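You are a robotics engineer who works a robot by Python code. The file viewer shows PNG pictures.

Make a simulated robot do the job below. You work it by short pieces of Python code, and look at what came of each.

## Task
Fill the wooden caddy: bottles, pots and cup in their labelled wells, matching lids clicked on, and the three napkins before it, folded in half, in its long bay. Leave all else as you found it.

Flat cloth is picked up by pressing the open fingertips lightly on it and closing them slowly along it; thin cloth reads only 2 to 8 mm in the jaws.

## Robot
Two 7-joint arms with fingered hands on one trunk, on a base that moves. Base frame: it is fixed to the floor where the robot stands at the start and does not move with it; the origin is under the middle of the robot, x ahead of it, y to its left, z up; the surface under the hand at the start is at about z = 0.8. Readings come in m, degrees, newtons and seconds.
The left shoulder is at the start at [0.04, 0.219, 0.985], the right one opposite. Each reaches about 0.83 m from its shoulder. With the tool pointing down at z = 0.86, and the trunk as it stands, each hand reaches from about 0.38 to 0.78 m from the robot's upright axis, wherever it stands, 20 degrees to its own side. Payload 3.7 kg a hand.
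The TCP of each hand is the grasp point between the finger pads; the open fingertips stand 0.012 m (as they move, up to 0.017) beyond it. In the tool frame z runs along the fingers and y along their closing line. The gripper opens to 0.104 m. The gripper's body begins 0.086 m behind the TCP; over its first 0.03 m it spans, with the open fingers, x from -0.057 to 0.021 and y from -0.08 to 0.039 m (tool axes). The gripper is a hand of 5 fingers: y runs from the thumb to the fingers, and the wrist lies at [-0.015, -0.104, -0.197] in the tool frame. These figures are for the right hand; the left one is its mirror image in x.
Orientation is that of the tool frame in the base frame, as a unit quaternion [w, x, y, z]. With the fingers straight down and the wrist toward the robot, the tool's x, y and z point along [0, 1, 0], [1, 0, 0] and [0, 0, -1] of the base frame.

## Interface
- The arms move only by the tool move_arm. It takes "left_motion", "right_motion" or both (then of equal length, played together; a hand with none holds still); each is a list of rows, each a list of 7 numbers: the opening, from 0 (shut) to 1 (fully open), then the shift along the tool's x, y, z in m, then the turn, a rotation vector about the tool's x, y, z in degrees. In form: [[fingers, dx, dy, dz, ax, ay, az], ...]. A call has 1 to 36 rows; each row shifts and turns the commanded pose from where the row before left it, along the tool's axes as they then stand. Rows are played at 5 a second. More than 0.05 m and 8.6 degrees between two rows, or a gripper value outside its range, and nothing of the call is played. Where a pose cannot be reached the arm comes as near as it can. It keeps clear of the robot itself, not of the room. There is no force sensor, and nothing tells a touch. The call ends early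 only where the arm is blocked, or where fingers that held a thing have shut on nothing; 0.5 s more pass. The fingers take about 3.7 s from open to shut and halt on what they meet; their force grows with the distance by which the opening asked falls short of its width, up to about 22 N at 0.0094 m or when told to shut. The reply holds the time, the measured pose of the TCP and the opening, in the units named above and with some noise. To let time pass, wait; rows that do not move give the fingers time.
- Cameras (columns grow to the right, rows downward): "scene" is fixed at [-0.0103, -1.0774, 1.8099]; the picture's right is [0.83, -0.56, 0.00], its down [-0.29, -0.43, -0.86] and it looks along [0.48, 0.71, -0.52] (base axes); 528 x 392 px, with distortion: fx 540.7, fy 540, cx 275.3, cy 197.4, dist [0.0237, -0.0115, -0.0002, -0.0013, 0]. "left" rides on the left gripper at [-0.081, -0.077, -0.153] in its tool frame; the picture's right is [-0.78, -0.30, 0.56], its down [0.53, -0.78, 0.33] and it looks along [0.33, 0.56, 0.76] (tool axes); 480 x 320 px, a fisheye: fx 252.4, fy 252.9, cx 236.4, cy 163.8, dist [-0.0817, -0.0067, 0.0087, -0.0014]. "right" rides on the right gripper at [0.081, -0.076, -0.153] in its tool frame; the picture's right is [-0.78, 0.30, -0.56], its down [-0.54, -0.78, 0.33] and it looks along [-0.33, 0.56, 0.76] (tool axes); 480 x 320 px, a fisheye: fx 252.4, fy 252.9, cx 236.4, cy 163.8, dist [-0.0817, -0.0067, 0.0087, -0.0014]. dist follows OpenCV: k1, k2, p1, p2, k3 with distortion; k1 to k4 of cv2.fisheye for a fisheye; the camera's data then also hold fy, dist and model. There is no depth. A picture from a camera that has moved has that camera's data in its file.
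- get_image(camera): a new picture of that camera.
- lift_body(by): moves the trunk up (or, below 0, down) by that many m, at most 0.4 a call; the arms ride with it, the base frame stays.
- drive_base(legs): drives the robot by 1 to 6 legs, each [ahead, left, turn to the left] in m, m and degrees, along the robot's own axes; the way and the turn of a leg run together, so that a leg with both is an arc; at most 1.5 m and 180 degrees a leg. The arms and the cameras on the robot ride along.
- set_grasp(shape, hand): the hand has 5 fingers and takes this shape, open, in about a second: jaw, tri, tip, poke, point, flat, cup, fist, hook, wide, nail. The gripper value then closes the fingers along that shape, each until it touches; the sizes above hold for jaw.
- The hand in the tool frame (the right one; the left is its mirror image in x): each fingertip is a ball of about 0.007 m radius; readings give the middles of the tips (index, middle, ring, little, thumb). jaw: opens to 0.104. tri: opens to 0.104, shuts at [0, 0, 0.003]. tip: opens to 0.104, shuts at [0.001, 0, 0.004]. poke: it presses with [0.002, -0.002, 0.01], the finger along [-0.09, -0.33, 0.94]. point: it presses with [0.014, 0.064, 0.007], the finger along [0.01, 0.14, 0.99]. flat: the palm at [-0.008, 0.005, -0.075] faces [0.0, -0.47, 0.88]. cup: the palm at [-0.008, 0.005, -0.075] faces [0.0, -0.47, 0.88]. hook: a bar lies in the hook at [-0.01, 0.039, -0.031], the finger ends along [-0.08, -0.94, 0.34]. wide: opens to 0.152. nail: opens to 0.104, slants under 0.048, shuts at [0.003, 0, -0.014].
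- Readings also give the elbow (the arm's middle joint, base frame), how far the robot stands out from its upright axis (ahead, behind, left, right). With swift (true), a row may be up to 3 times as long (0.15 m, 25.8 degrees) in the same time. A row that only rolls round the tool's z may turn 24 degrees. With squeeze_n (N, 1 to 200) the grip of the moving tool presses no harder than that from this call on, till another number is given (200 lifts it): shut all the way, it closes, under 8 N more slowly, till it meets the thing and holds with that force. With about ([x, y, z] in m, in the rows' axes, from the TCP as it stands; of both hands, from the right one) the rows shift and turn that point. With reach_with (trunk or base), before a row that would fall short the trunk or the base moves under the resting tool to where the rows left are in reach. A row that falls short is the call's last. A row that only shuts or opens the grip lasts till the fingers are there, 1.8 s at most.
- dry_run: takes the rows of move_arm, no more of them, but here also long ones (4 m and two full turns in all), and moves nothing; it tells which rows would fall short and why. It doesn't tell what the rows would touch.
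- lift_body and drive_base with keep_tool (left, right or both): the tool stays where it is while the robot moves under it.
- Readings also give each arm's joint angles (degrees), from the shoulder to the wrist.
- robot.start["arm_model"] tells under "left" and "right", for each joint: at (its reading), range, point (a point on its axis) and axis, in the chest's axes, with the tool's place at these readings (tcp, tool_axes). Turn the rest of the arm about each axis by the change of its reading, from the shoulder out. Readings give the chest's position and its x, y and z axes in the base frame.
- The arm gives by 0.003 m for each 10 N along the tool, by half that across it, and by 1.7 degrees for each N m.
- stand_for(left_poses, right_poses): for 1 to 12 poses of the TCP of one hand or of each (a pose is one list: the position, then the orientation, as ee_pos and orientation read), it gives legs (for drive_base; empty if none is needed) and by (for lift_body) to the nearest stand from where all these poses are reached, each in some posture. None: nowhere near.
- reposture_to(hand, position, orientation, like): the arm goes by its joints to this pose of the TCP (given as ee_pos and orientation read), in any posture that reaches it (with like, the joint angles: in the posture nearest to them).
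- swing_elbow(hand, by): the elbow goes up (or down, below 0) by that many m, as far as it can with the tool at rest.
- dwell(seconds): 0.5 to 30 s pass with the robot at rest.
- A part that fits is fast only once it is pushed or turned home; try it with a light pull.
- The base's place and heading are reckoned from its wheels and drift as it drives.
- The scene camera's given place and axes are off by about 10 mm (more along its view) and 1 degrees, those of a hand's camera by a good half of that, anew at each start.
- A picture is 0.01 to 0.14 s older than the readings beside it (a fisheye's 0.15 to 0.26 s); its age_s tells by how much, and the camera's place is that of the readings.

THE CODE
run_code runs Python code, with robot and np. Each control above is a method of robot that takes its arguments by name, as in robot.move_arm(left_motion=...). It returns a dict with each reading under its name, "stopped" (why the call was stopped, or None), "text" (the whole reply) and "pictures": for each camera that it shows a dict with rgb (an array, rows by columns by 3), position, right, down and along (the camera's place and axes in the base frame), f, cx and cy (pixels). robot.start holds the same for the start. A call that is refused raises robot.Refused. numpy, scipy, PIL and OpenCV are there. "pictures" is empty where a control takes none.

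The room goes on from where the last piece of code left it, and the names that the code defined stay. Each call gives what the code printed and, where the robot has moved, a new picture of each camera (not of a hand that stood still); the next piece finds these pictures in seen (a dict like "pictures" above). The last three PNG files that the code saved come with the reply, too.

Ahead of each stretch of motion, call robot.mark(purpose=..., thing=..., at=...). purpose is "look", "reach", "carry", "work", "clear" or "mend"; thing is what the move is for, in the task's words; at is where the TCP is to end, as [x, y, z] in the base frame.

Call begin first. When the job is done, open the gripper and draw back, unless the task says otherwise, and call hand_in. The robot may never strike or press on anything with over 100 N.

Request:
begin()

```text
The code runs in /workdir/runs/start0.
time: 0.0
left_ee_pos: [0.4336, 0.2565, 1.0039]
left_orientation: [-0.003, 0.707, 0.707, 0.002]
left_width: 0.1037
left_shape: jaw
left_fingertips: [[-0.0058, 0.0584, 0.0024], [0.0107, 0.0582, 0.0045], [0.0278, 0.0598, -0.0009], [0.0431, 0.0569, -0.0184], [-0.0001, -0.0589, 0.0016]]
left_joint angles: [112.3, 60.8, -72.0, 114.4, 85.4, -97.9, 51.9]
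left_elbow: [0.196, 0.487, 1.056]
right_ee_pos: [0.4349, -0.1869, 1.0508]
right_orientation: [0.001, 0.706, 0.708, -0.002]
right_width: 0.1037
right_shape: jaw
right_fingertips: [[0.0051, 0.0584, 0.0034], [-0.0109, 0.0589, 0.0038], [-0.0278, 0.0591, -0.0002], [-0.0429, 0.057, -0.0193], [-0.0003, -0.0587, 0.0021]]
right_joint angles: [125.0, 48.0, -80.6, 107.7, 91.2, -98.2, 59.4]
right_elbow: [0.224, -0.442, 1.118]
trunk travel left (down, up): [-0.222, 0.249]
robot x, y, heading: [-0.0007, 0.0008, -0.1]
stands out: [0.51, 0.43, 0.56, 0.51]
chest position: [0.0009, 0.0004, 0.9847]
chest axes: [[1.0, 0.0, -0.0009], [0.0, 1.0, -0.0004], [0.0009, 0.0004, 1.0]]
at 0 s; pictures: scene, right, left
```

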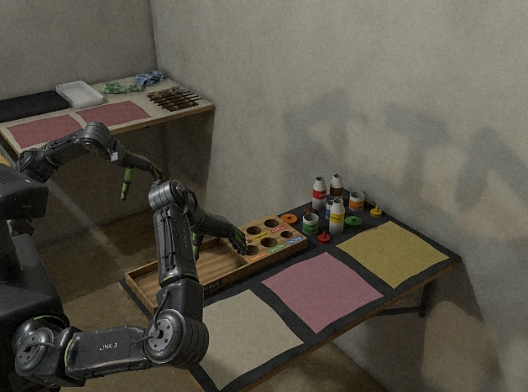

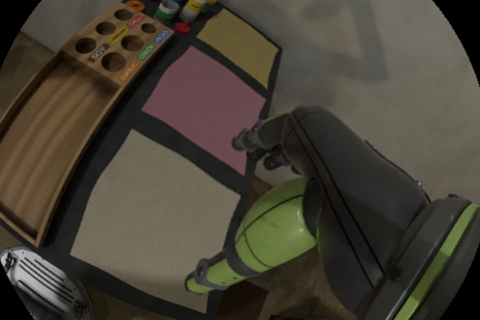

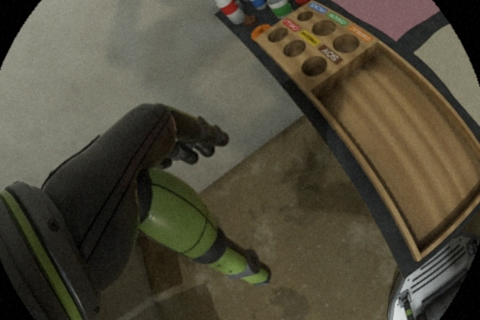

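```python
import cv2, json
from PIL import Image
print(robot.start.keys())
print(robot.start['arm_model'])
for k,p in robot.start['pictures'].items():
    print(k,{a:(b if a!='rgb' else b.shape) for a,b in p.items()})
def save(img,name,s=3,box=None):
    if box is not None:
        img=img[box[1]:box[3],box[0]:box[2]]
    Image.fromarray(cv2.resize(img,None,fx=s,fy=s,interpolation=cv2.INTER_CUBIC)).save(name)
P=robot.start['pictures']
save(P['scene']['rgb'],'a.png',4,(100,150,480,392))
save(P['right']['rgb'],'b.png',3)
save(P['left']['rgb'],'c.png',3)
print([m for m in dir(robot) if not m.startswith('_')])
```

```text
dict_keys(['stopped', 'text', 'time', 'left_ee_pos', 'left_orientation', 'left_width', 'left_shape', 'left_fingertips', 'left_joint angles', 'left_elbow', 'right_ee_pos', 'right_orientation', 'right_width', 'right_shape', 'right_fingertips', 'right_joint angles', 'right_elbow', 'trunk travel left (down, up)', 'robot x, y, heading', 'stands out', 'chest position', 'chest axes', 'pictures', 'arm_model'])
{'left': {'at': [112.34, 60.77, -71.99, 114.36, 85.43, -97.92, 51.9], 'range': [[-66.0, 170.0], [-23.0, 147.0], [-147.0, 147.0], [2.0, 144.0], [-164.0, 164.0], [-115.0, 115.0], [-172.0, 172.0]], 'point': [[0.0391, 0.1503, 0.0007], [0.0391, 0.2188, 0.0007], [0.0821, 0.3018, 0.0184], [0.1954, 0.4863, 0.0718], [0.2469, 0.4249, 0.1244], [0.3277, 0.269, 0.2182], [0.3608, 0.2694, 0.1743]], 'axis': [[0.0, -1.0, -0.0004], [-0.3809, -0.0003, 0.9246], [-0.4516, -0.8726, -0.1863], [0.6116, -0.1507, -0.7767], [-0.4055, 0.7832, -0.4713], [-0.6284, -0.6133, -0.4785], [-0.6017, -0.0067, 0.7987]], 'slides': [False, False, False, False, False, False, False], 'tcp': [0.4321, 0.2556, 0.0208], 'tool_axes': [[-0.0002, 1.0, 0.0082], [1.0, 0.0002, -0.0002], [-0.0002, 0.0082, -1.0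]]}, 'right': {'at': [125.01, 48.01, -80.57, 107.71, 91.15, -98.16, 59.37], 'range': [[-66.0, 170.0], [-23.0, 147.0], [-147.0, 147.0], [2.0, 144.0], [-164.0, 164.0], [-115.0, 115.0], [-172.0, 172.0]], 'point': [[0.0391, -0.151, 0.0006], [0.0391, -0.2195, 0.0005], [0.0912, -0.2902, 0.0371], [0.223, -0.4421, 0.1335], [0.266, -0.3722, 0.1828], [0.3289, -0.202, 0.2649], [0.3619, -0.2021, 0.221]], 'axis': [[0.0, -1.0, -0.0004], [0.5744, 0.0003, -0.8185], [0.5476, -0.7434, 0.3841], [-0.6663, -0.1098, 0.7375], [0.3155, 0.8547, 0.4123], [0.6889, -0.5051, 0.5199], [0.6013, -0.0024, -0.799]], 'slides': [False, False, False, False, False, False, False], 'tcp': [0.4331, -0.1877, 0.0675], 'tool_axes': [[-0.0026, 1.0, -0.005], [1.0, 0.0025, -0.0007], [-0.0007, -0.005, -1.0]]}}
scene {'position': array([-0.0103, -1.0774,  1.8099]), 'right': array([ 0.8279, -0.5608,  0.    ]), 'down': array([-0.2902, -0.4284, -0.8557]), 'along': array([ 0.4799,  0.7085, -0.5175]), 'f': 540.7, 'cx': 275.3, 'cy': 197.4, 'fy': 540.0, 'dist': array([ 0.0237, -0.0115, -0.0002, -0.0013,  0.    ]), 'model': 'radial', 'age_s': 0.037, 'rgb': (392, 528, 3)}
right {'position': array([ 0.36  , -0.1044,  1.2034]), 'right': array([ 0.3003, -0.7717,  0.5607]), 'down': array([-0.7754, -0.5399, -0.3278]), 'along': array([ 0.5557, -0.3363, -0.7604]), 'f': 252.4, 'cx': 236.4, 'cy': 163.8, 'fy': 252.9, 'dist': array([-0.0817, -0.0067,  0.0087, -0.0014]), 'model': 'fisheye', 'age_s': 0.183, 'rgb': (320, 480, 3)}
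left {'position': array([0.3574, 0.1744, 1.1568]), 'right': array([-0.2956, -0.7725, -0.562 ]), 'down': array([-0.7782,  0.536 , -0.3274]), 'along': array([ 0.5541,  0.3405, -0.7596]), 'f': 252.4, 'cx': 236.4, 'cy': 163.8, 'fy': 252.9, 'dist': array([-0.0817, -0.0067,  0.0087, -0.0014]), 'model': 'fisheye', 'age_s': 0.222, 'rgb': (320, 480, 3)}
['Refused', 'start']
at 0 s; pictures: a.png, b.png, c.png
```

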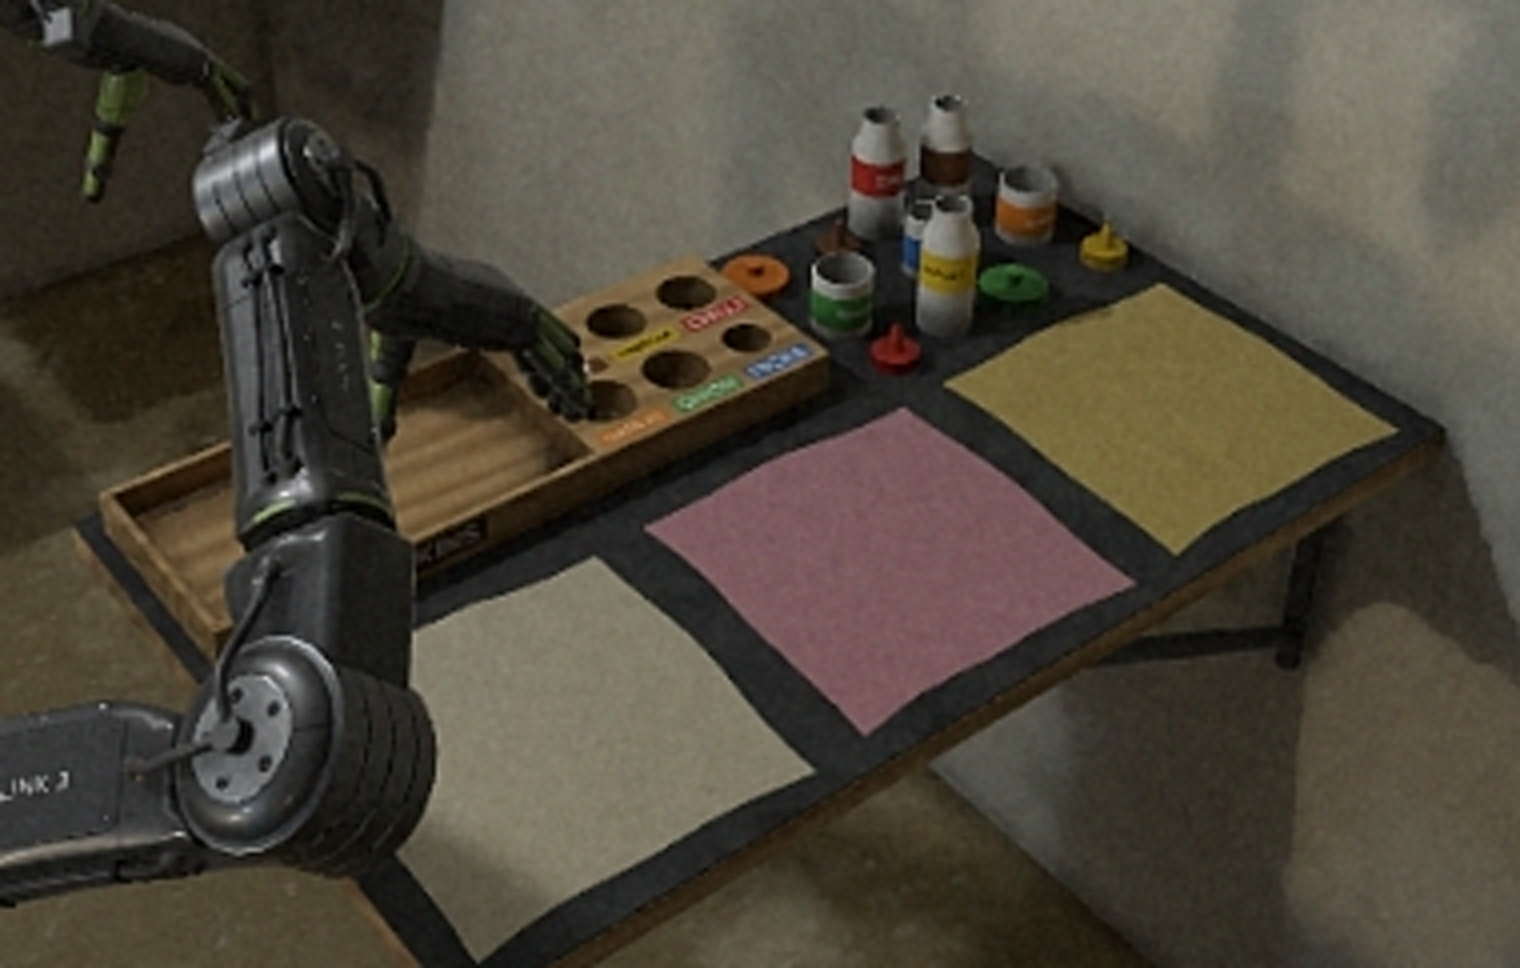

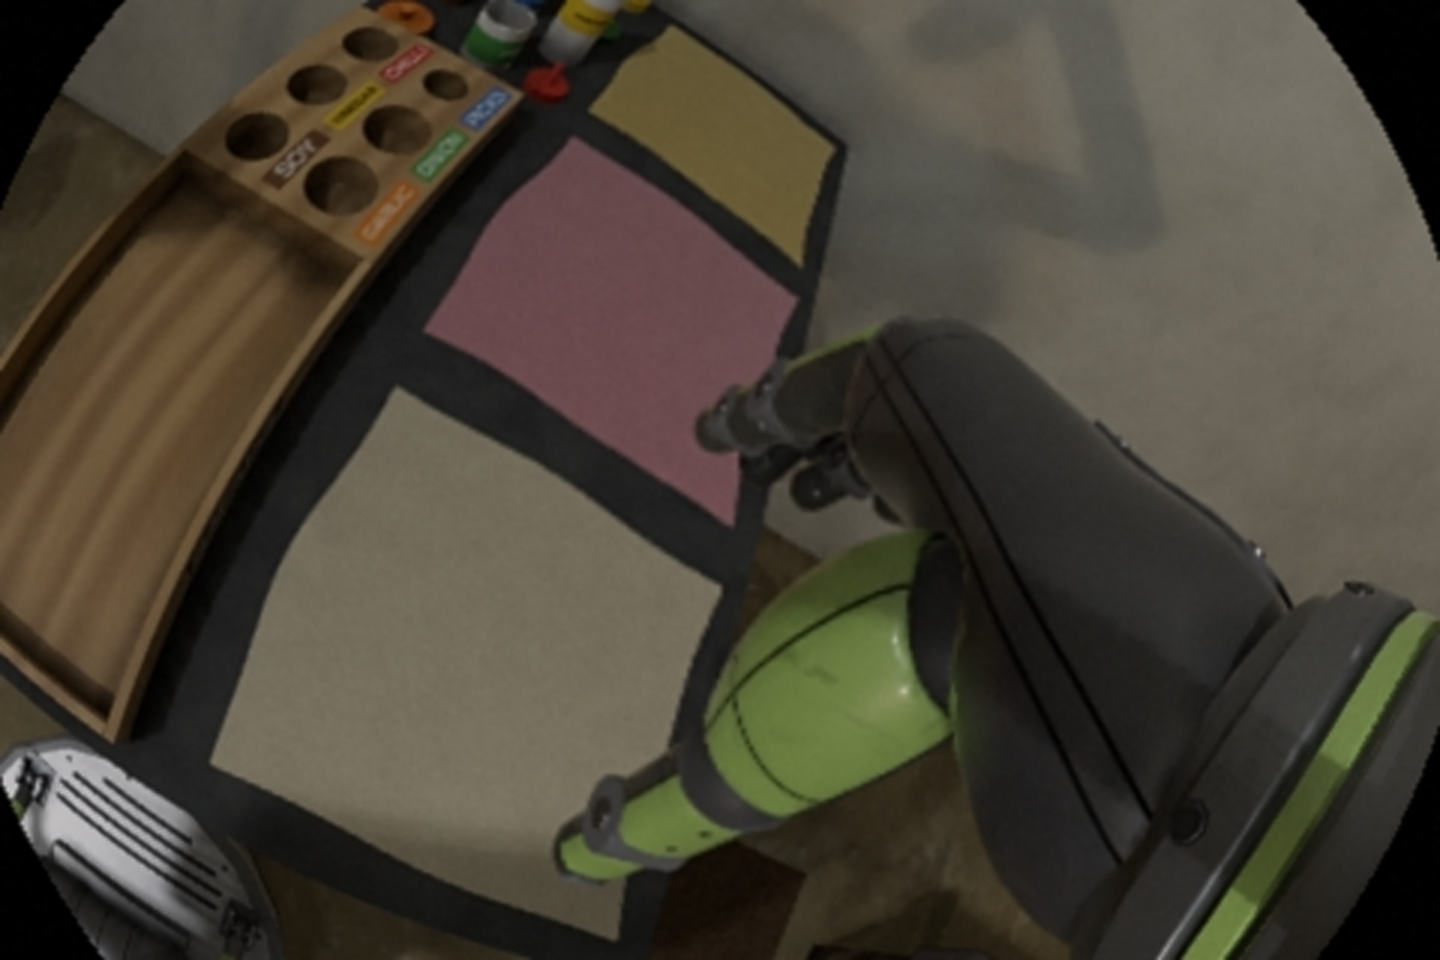

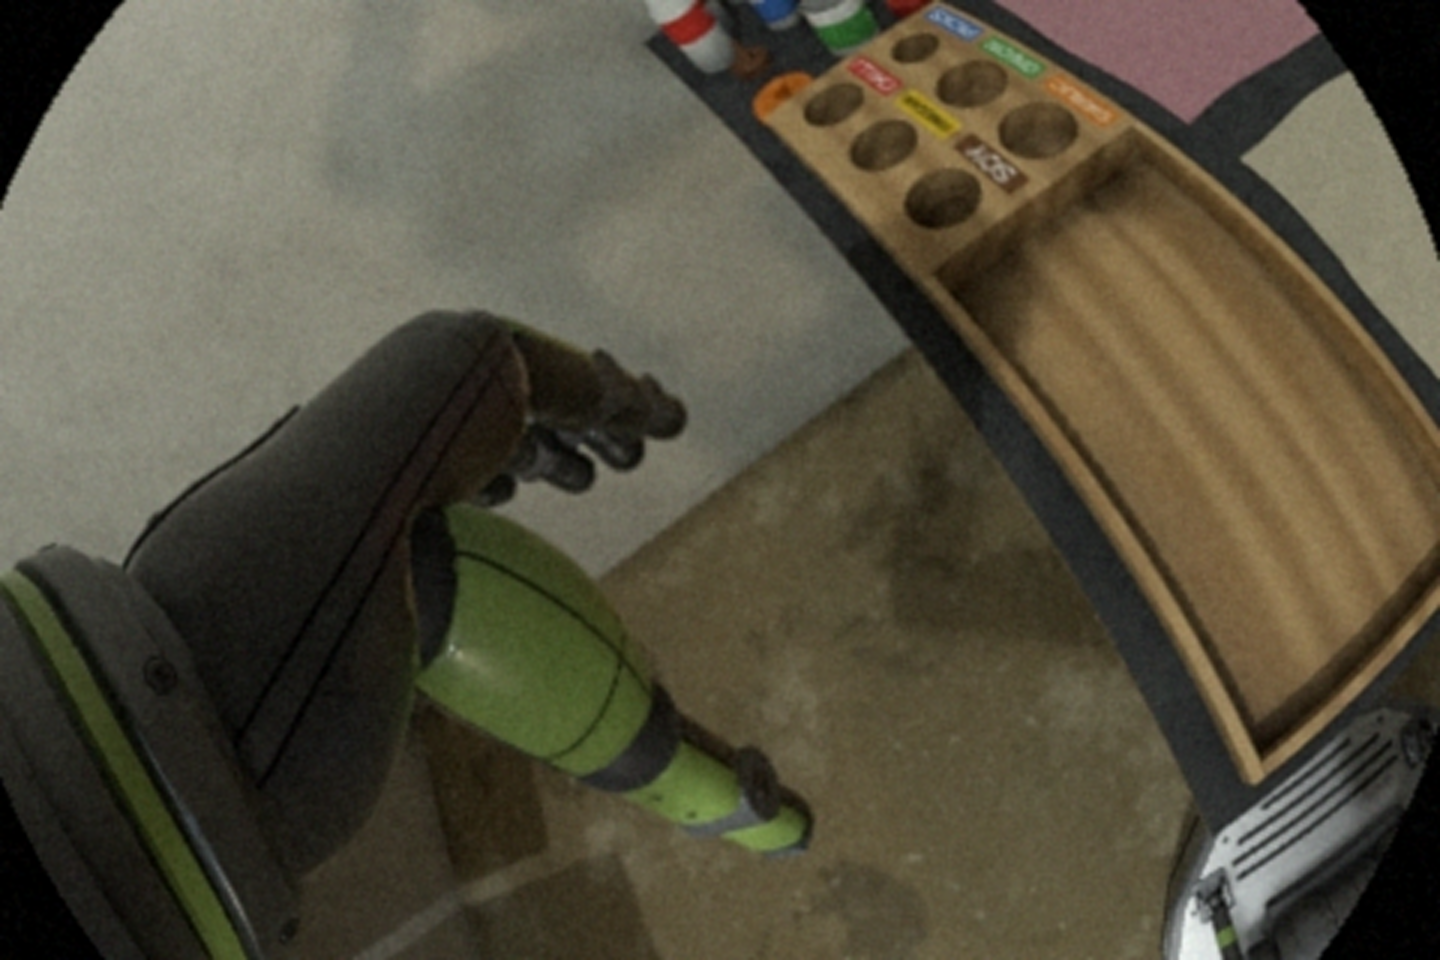

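```python
import time
from scipy.spatial.transform import Rotation as Rot
np.set_printoptions(precision=4,suppress=True,linewidth=150)
def grab(cam,n=6):
    ims=[];ps=[]
    for i in range(n):
        r=robot.get_image(camera=cam); p=r['pictures'][cam]; ims.append(p['rgb'].astype(np.float32)); ps.append(p)
    p=dict(ps[-1]); p['rgb']=np.clip(np.mean(ims,0),0,255).astype(np.uint8); p['rgbf']=np.mean(ims,0)
    for k in ['position','right','down','along']:
        p[k]=np.mean([q[k] for q in ps],0)
    return p
def Rc(p):
    R=np.array([p['right'],p['down'],p['along']]).T
    u,s,v=np.linalg.svd(R); return u@v
def Kc(p): return np.array([[p['f'],0,p['cx']],[0,p['fy'],p['cy']],[0,0,1.]])
def ray(p,uv):
    uv=np.array(uv,float).reshape(-1,1,2)
    if p['model']=='fisheye': n=cv2.fisheye.undistortPoints(uv,Kc(p),np.array(p['dist'],float))
    else: n=cv2.undistortPoints(uv,Kc(p),np.array(p['dist'],float))
    n=n.reshape(-1,2); d=np.c_[n,np.ones(len(n))]@Rc(p).T
    return d/np.linalg.norm(d,axis=1,keepdims=True)
def proj(p,X):
    X=np.array(X,float).reshape(-1,3); c=(X-p['position'])@Rc(p)
    if p['model']=='fisheye':
        r=np.hypot(c[:,0],c[:,1]); th=np.arctan2(r,c[:,2]); k=p['dist']
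        td=th*(1+k[0]*th**2+k[1]*th**4+k[2]*th**6+k[3]*th**8); s=td/np.maximum(r,1e-9)
        return np.c_[p['f']*c[:,0]*s+p['cx'],p['fy']*c[:,1]*s+p['cy']]
    x=c[:,0]/c[:,2];y=c[:,1]/c[:,2];k1,k2,p1,p2,k3=p['dist'];r2=x*x+y*y;q=1+k1*r2+k2*r2**2+k3*r2**3
    return np.c_[p['f']*(x*q+2*p1*x*y+p2*(r2+2*x*x))+p['cx'],p['fy']*(y*q+p1*(r2+2*y*y)+2*p2*x*y)+p['cy']]
def onz(p,uv,z):
    d=ray(p,uv); t=(z-p['position'][2])/d[:,2]; return p['position']+d*t[:,None]
def tri(obs):
    A=np.zeros((3,3));b=np.zeros(3)
    for p,uv in obs:
        d=ray(p,uv)[0];M=np.eye(3)-np.outer(d,d);A+=M;b+=M@p['position']
    X=np.linalg.solve(A,b); return X,[np.round(proj(p,X)[0]-uv,1) for p,uv in obs]
def top(p,z,xr,yr,res=0.001,name=None,grid=0.05,gain=1.0):
    # picture: right = +x, up = +y
    xs=np.arange(xr[0],xr[1],res);ys=np.arange(yr[1],yr[0],-res)
    X,Y=np.meshgrid(xs,ys);uv=proj(p,np.c_[X.ravel(),Y.ravel(),np.full(X.size,z)]).astype(np.float32)
    im=cv2.remap(p['rgb'],uv[:,0].reshape(X.shape),uv[:,1].reshape(X.shape),cv2.INTER_CUBIC)
    im=np.clip(im.astype(float)*gain,0,255).astype(np.uint8)
    if grid:
        ov=im.copy()
        for x in np.arange(np.ceil(xr[0]/grid)*grid,xr[1],grid):
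            c=int(round((x-xr[0])/res));cv2.line(ov,(c,0),(c,im.shape[0]),(0,255,255),1)
        for y in np.arange(np.ceil(yr[0]/grid)*grid,yr[1],grid):
            c=int(round((yr[1]-y)/res));cv2.line(ov,(0,c),(im.shape[1],c),(0,255,255),1)
        im=cv2.addWeighted(im,0.75,ov,0.25,0)
        for x in np.arange(np.ceil(xr[0]/grid)*grid,xr[1],grid):
            c=int(round((x-xr[0])/res));cv2.putText(im,'%.2f'%x,(c+1,12),0,0.4,(255,255,0),1)
        for y in np.arange(np.ceil(yr[0]/grid)*grid,yr[1],grid):
            c=int(round((yr[1]-y)/res));cv2.putText(im,'%.2f'%y,(1,c-2),0,0.4,(255,255,0),1)
    if name: Image.fromarray(im).save(name)
    return im
def zoom(p,name,box,s=6,gain=1.3,pts=None,step=10):
    im=p['rgb'][box[1]:box[3],box[0]:box[2]]
    im=cv2.resize(im,None,fx=s,fy=s,interpolation=cv2.INTER_CUBIC)
    im=np.clip(im.astype(float)*gain,0,255).astype(np.uint8)
    f=lambda u,v:(int(round((u-box[0]+.5)*s-.5)),int(round((v-box[1]+.5)*s-.5)))
    for u in range(-(-box[0]//step)*step,box[2],step):
        c=f(u,0)[0];cv2.line(im,(c,0),(c,8),(255,255,0),1);cv2.putText(im,str(u),(c-10,20),0,0.38,(255,255,0),1)
    for v in range(-(-box[1]//step)*step,box[3],step):
        c=f(0,v)[1];cv2.line(im,(0,c),(8,c),(255,255,0),1);cv2.putText(im,str(v),(10,c+4),0,0.38,(255,255,0),1)
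    if pts is not None:
        for u,v in np.array(pts).reshape(-1,2): cv2.circle(im,f(u,v),2,(0,255,255),-1)
    if name: Image.fromarray(im).save(name)
    return im
t0=time.time()
S0=grab('scene',12);R0=grab('right',8);L0=grab('left',8)
print(time.time()-t0)
zoom(S0,'a.png',(230,160,410,280),8)
top(S0,0.8,(0.1,1.5),(-0.55,0.35),0.001,'b.png',0.1,1.3)
zoom(S0,'c.png',(0,0,528,392),3,1.5,step=50)
```

```text
8.937348365783691
at 0 s; pictures: a.png, b.png, c.png
```

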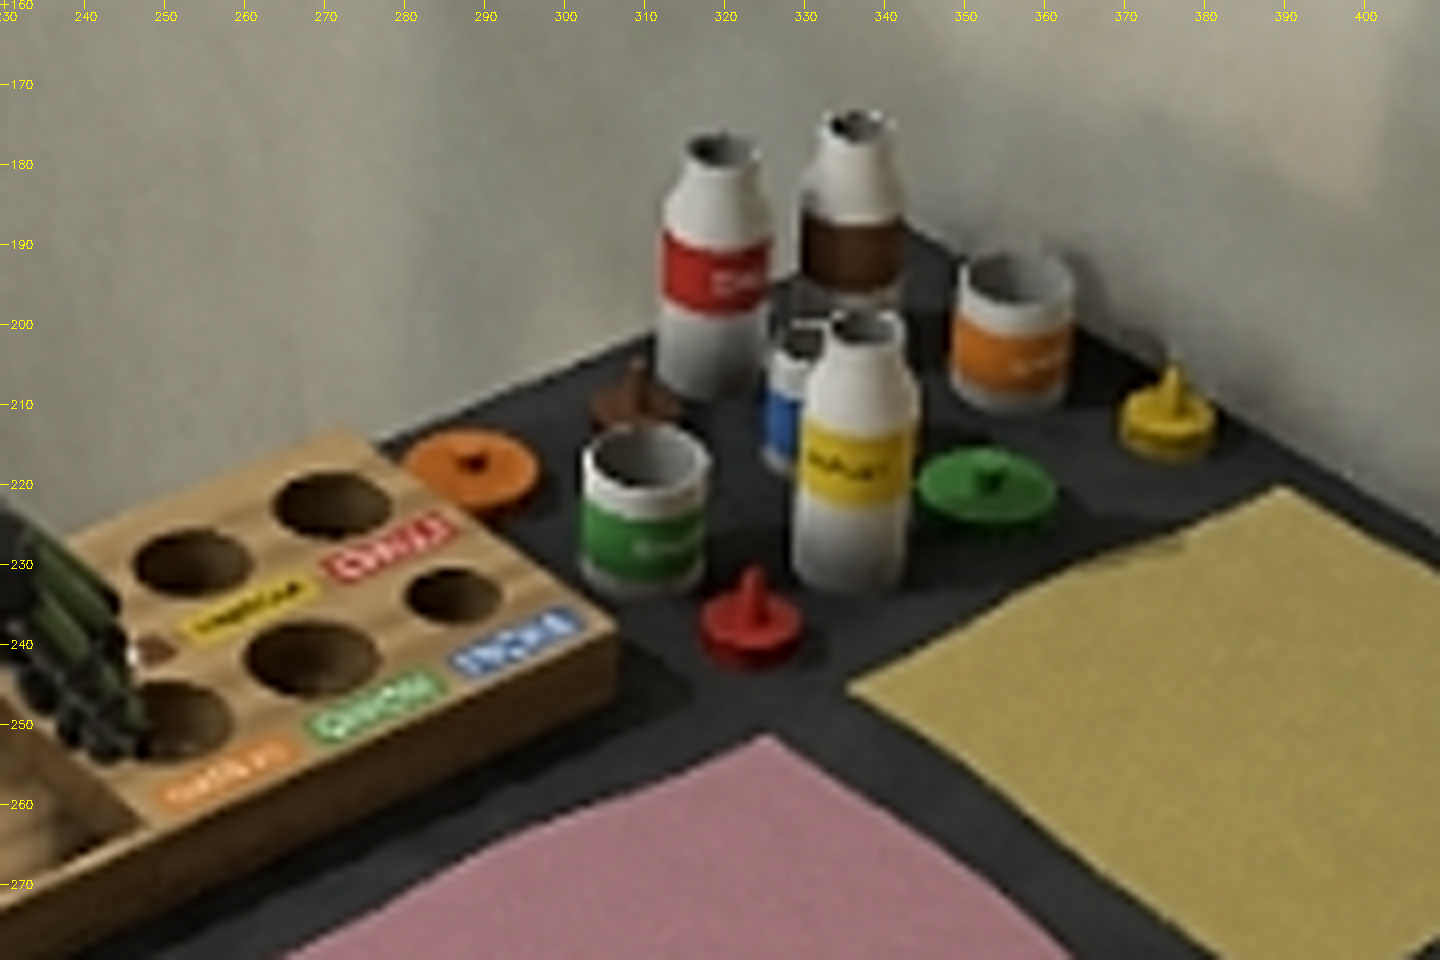

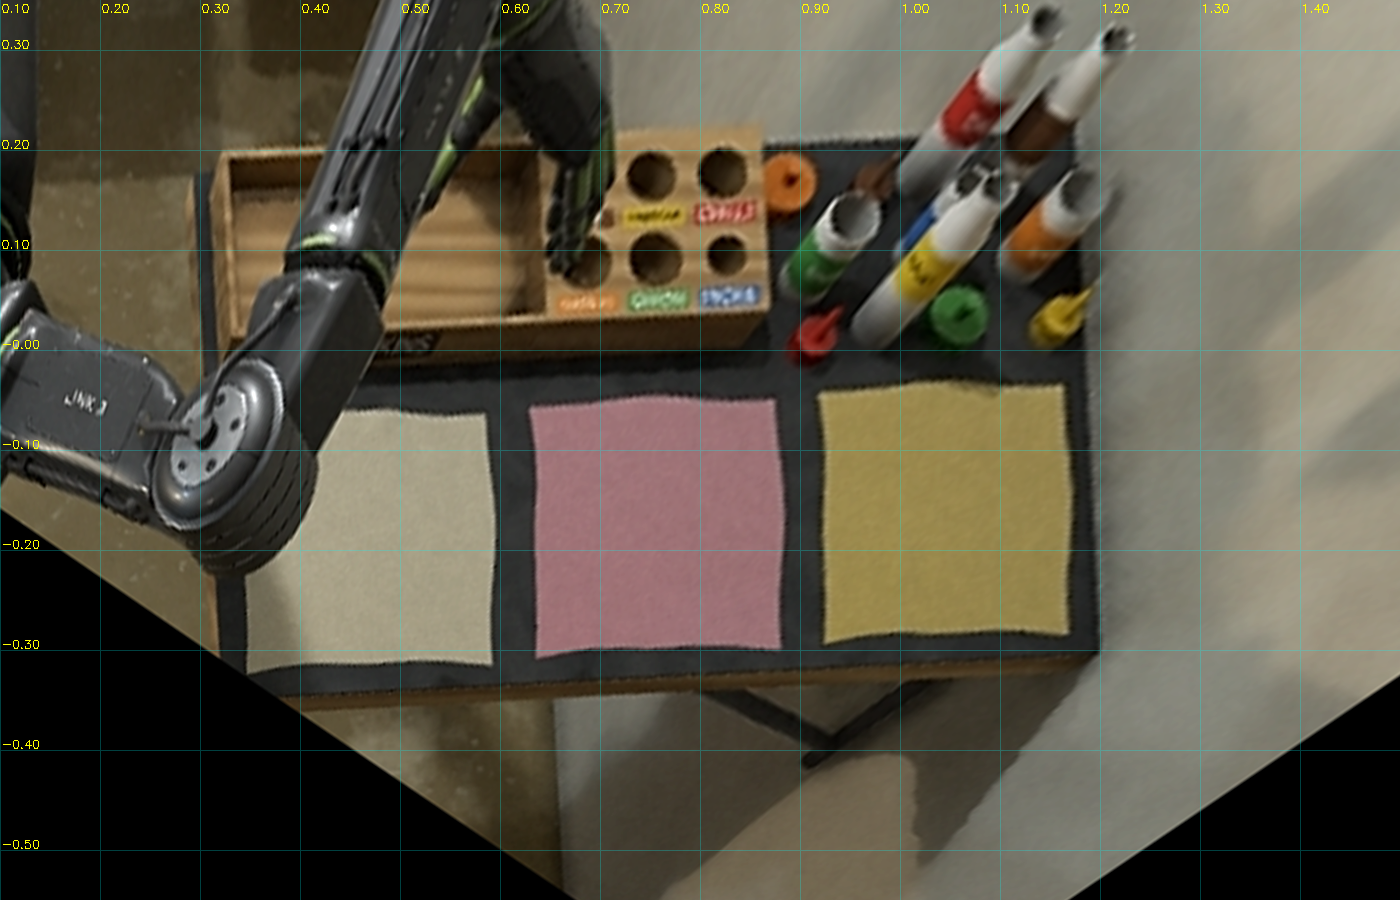

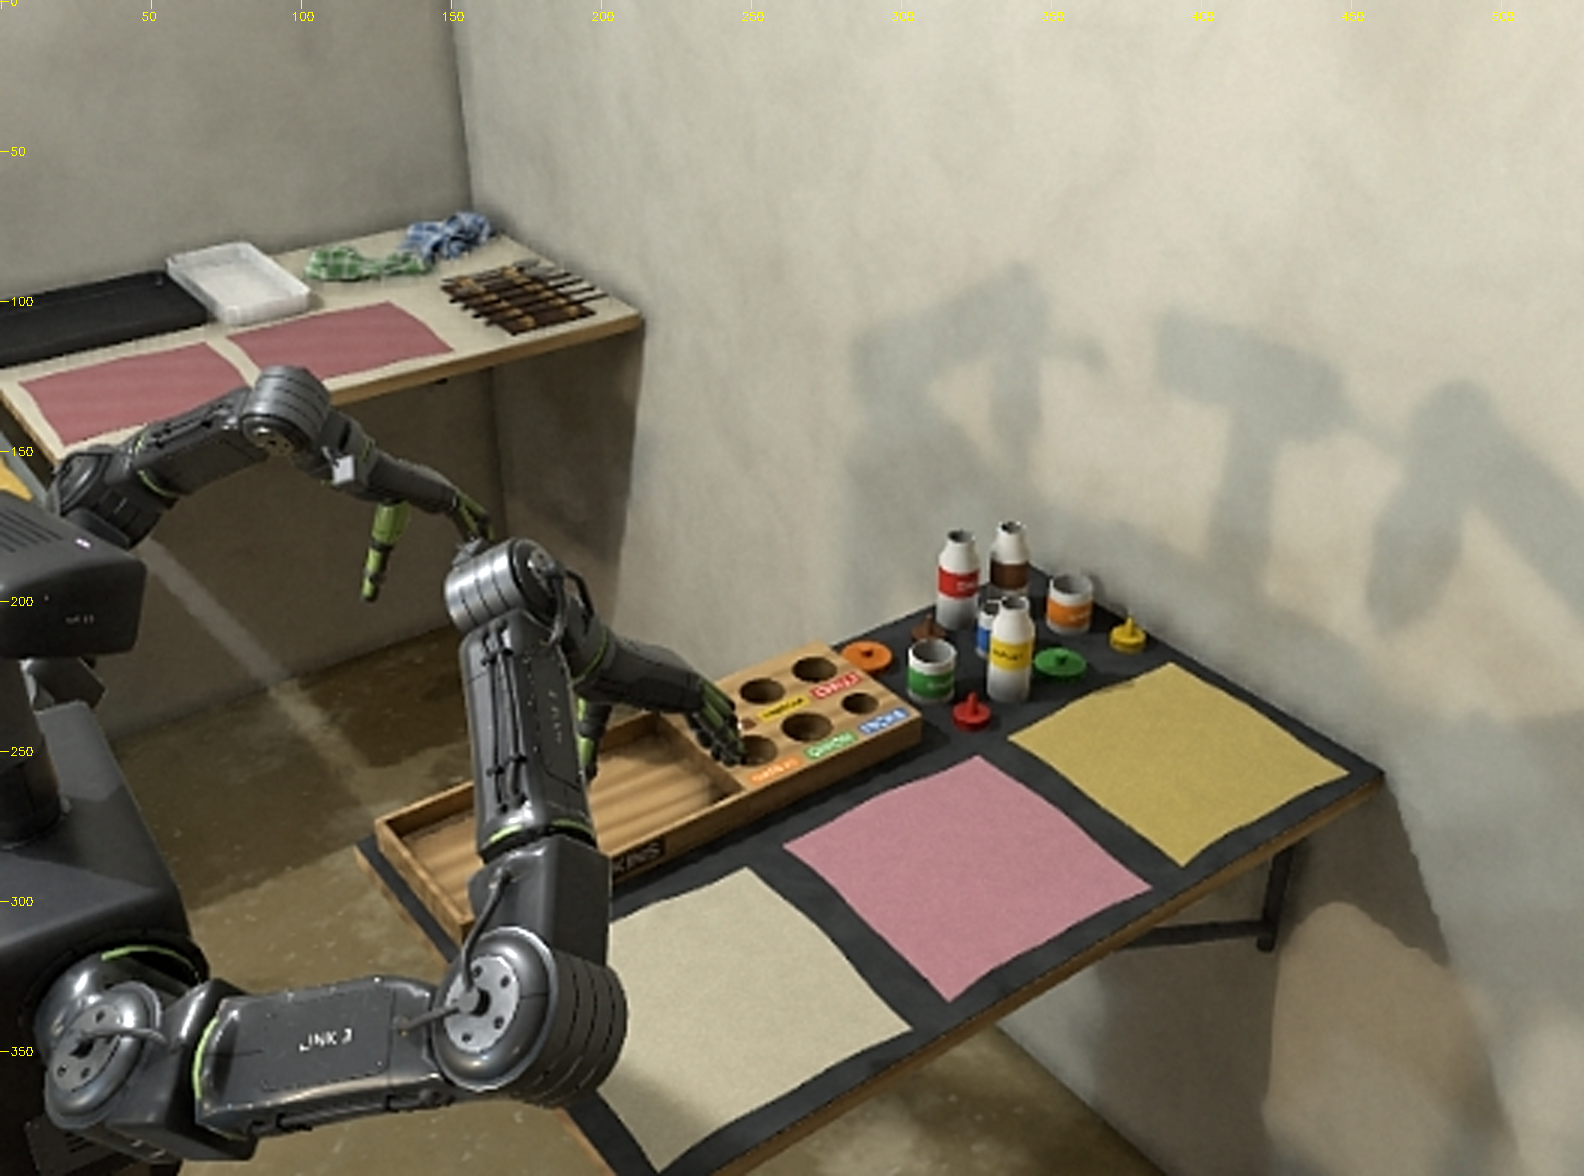

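```python
a=top(R0,0.0,(-0.3,1.5),(-1.6,0.5),0.002,None,0.2,1.6)
b=top(L0,0.0,(-0.3,1.5),(-0.5,1.6),0.002,None,0.2,1.6)
Image.fromarray(np.hstack([a,b])).save('a.png')
top(S0,0.8,(-0.2,1.5),(-0.5,1.9),0.002,'b.png',0.1,1.3)
a=top(R0,0.8,(0.2,1.3),(-0.4,0.3),0.001,None,0.1,1.5)
b=top(L0,0.8,(0.2,1.3),(-0.4,0.3),0.001,None,0.1,1.5)
Image.fromarray(np.vstack([a,b])).save('c.png')
qd=lambda yaw:(Rot.from_euler('z',yaw,degrees=True)*Rot.from_matrix(np.array([[0,1,0],[1,0,0],[0,0,-1.]]).T))
def q4(R): x,y,z,w=R.as_quat(); return [float(w),float(x),float(y),float(z)]
for yaw in (90,45,-45,-90):
    ps=[[1.12,0.1,0.85]+q4(qd(yaw)),[0.68,0.12,0.92]+q4(qd(yaw))]
    for h in ('left','right'):
        try:
            r=robot.stand_for(**{h+'_poses':ps}); print(yaw,h,r['text'])
        except Exception as e: print(e)
```

```text
90 left legs: [[0.675, -0.525, 0.0]]
by: 0.0
90 right legs: [[0.75, 0.45, 0.0]]
by: 0.0
45 left legs: [[0.675, -0.525, 0.0]]
by: 0.0
45 right legs: [[0.6, 0.45, 0.0]]
by: 0.0
-45 left legs: [[0.45, 0.375, 0.0], [0.0, 0.0, -60.0]]
by: 0.0
-45 right legs: [[0.525, 0.375, 0.0]]
by: -0.1
-90 left legs: [[0.525, 0.375, 0.0], [0.0, 0.0, -60.0]]
by: 0.0
-90 right legs: [[0.675, 0.45, 0.0]]
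by: -0.1
at 0 s; pictures: scene, a.png, b.png, c.png
```

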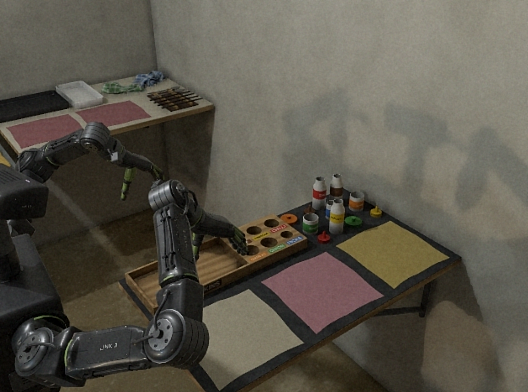

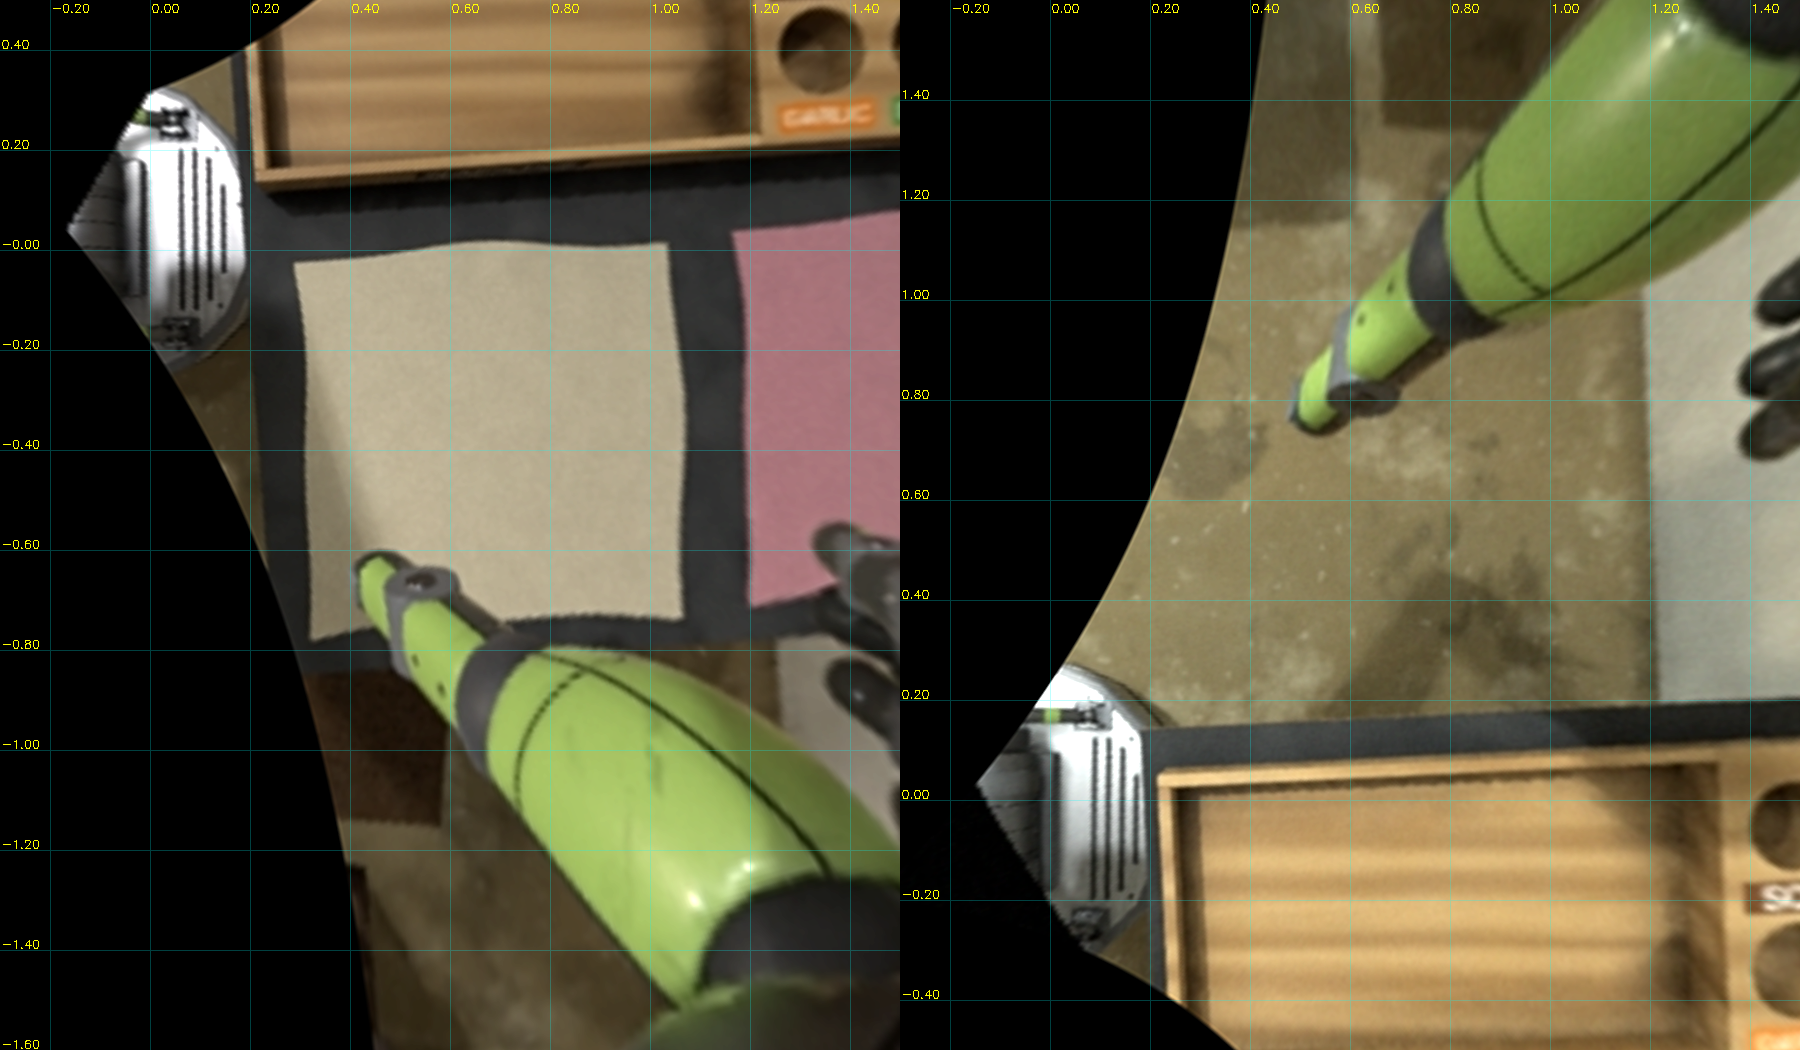

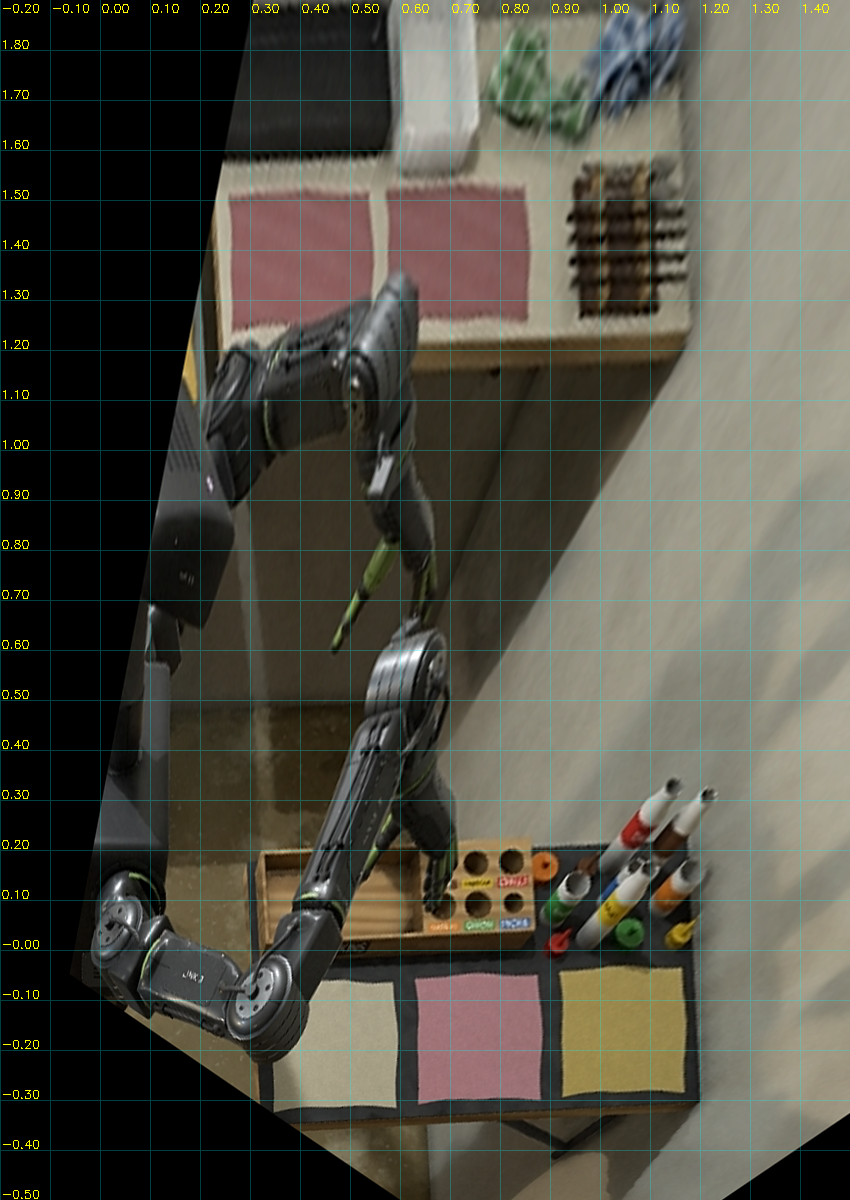

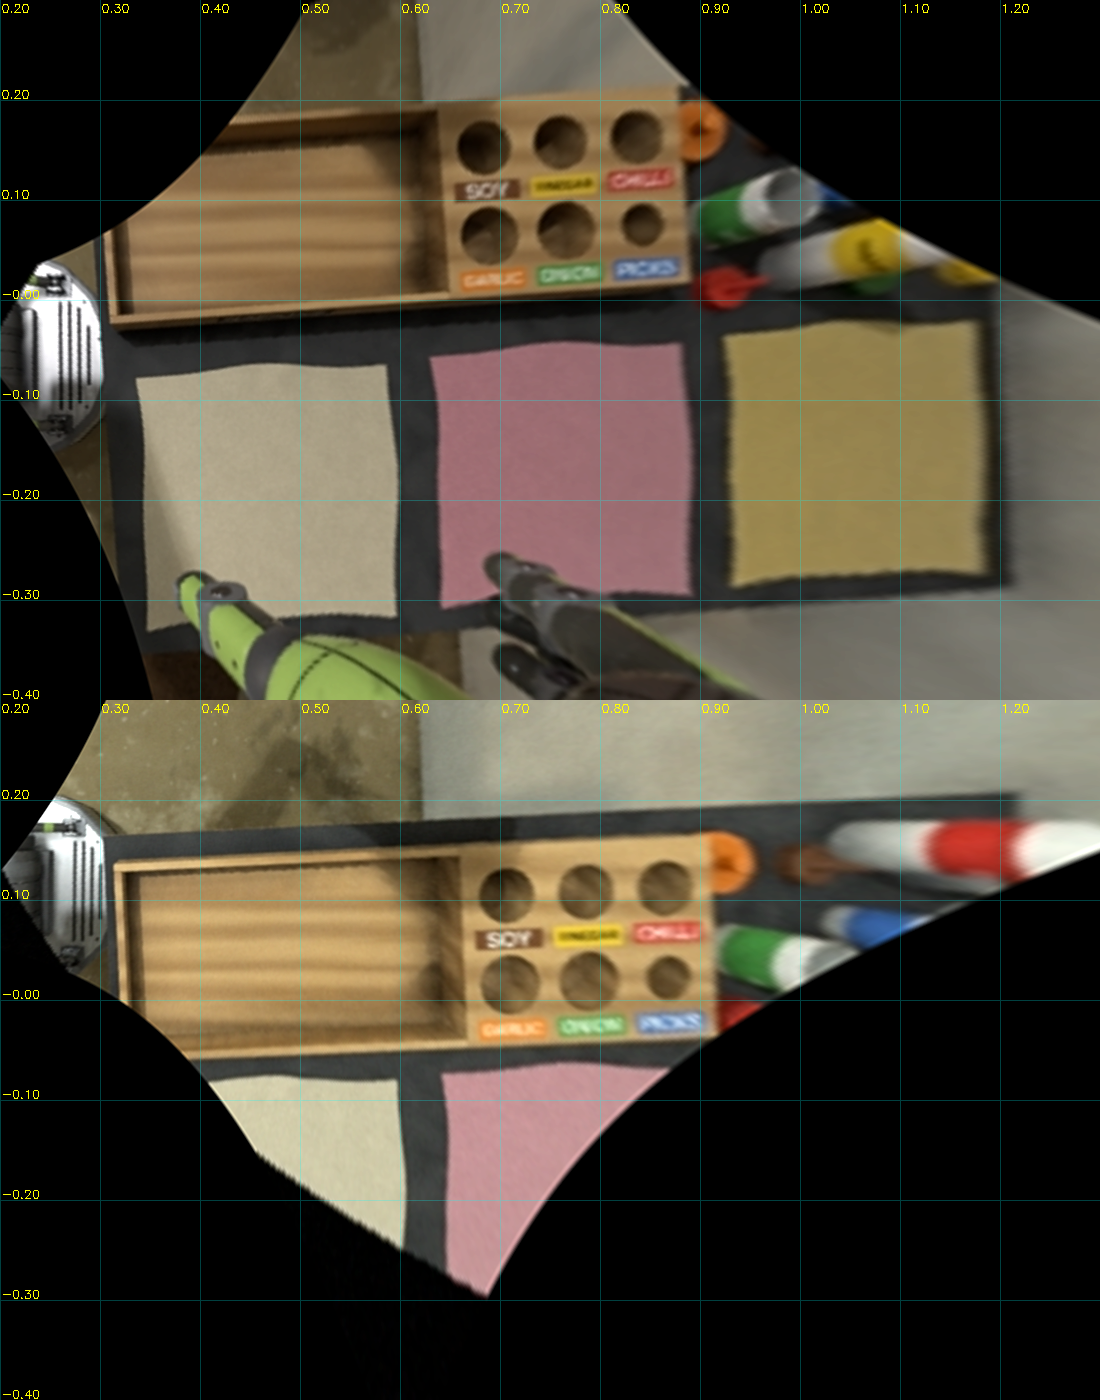

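```python
def Rq(q): return Rot.from_quat([q[1],q[2],q[3],q[0]])
st=robot.start
def tips_world(st,h): return np.array(st[h+'_ee_pos'])+Rq(st[h+'_orientation']).apply(np.array(st[h+'_fingertips']))
zoom(L0,'a.png',(60,90,300,310),5,1.8,proj(L0,tips_world(st,'left')),20)
zoom(R0,'b.png',(160,90,400,310),5,1.8,proj(R0,tips_world(st,'right')),20)
zoom(S0,'c.png',(90,130,270,270),7,1.8,proj(S0,np.vstack([tips_world(st,'left'),tips_world(st,'right')])),20)
r=robot.dry_run(left_motion=[[1,0,0.1,0.05,0,0,20]]); print(r['text']); print(r.keys())
# rough triangulation: inverse of the plane views
def fromtop(p,x,y,z=0.8): return proj(p,[x,y,z])[0]
for n,s,r_,l in [('beige NE',(0.586,-0.063),(0.586,-0.066),(0.596,-0.081)),('pink NW',(0.630,-0.057),(0.629,-0.058),(0.641,-0.074)),
  ('vinegar',(0.751,0.174),(0.760,0.159),(0.786,0.109)),('onion',(0.756,0.092),(0.766,0.070),(0.789,0.019)),('picks',(0.826,0.096),(0.842,0.075),(0.868,0.023)),('chilli',(0.822,0.177),(0.837,0.163),(0.865,0.112))]:
    o=[(S0,fromtop(S0,*s)),(R0,fromtop(R0,*r_)),(L0,fromtop(L0,*l))]
    print(n,tri(o),tri(o[1:])[0])
```

```text
every row is in reach
left fingertips at the last pose, as now bent (base frame): [[0.585, 0.231, 0.952], [0.592, 0.247, 0.951], [0.599, 0.262, 0.955], [0.601, 0.277, 0.974], [0.477, 0.277, 0.953]]
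dict_keys(['stopped', 'text', 'every row is in reach', 'left fingertips at the last pose, as now bent (base frame)', 'pictures'])
beige NE (array([ 0.5828, -0.0697,  0.8106]), [array([ 0.2, -1.2]), array([ 1.9, -0.3]), array([1.1, 2.7])]) [ 0.5797 -0.0672  0.8182]
pink NW (array([ 0.6261, -0.0626,  0.8101]), [array([-0.1, -1.2]), array([ 2.5, -0.4]), array([1. , 2.8])]) [ 0.6207 -0.0595  0.8194]
vinegar (array([0.7157, 0.121 , 0.8501]), [array([-0.9, -1.6]), array([ 3.2, -0.2]), array([1.3, 3.2])]) [0.7033 0.1205 0.8633]
onion (array([0.7221, 0.0441, 0.848 ]), [array([-0.7, -1.5]), array([3. , 0.2]), array([0.9, 2.9])]) [0.7107 0.0458 0.8601]
picks (array([0.7888, 0.048 , 0.8483]), [array([-0.8, -1.5]), array([2.9, 0.3]), array([0.8, 2.6])]) [0.7743 0.0496 0.8612]
chilli (array([0.7831, 0.124 , 0.8502]), [array([-1. , -1.6]), array([3.1, 0.1]), array([1. , 2.8])]) [0.767  0.1231 0.8642]
at 0 s; pictures: scene, a.png, b.png, c.png
```

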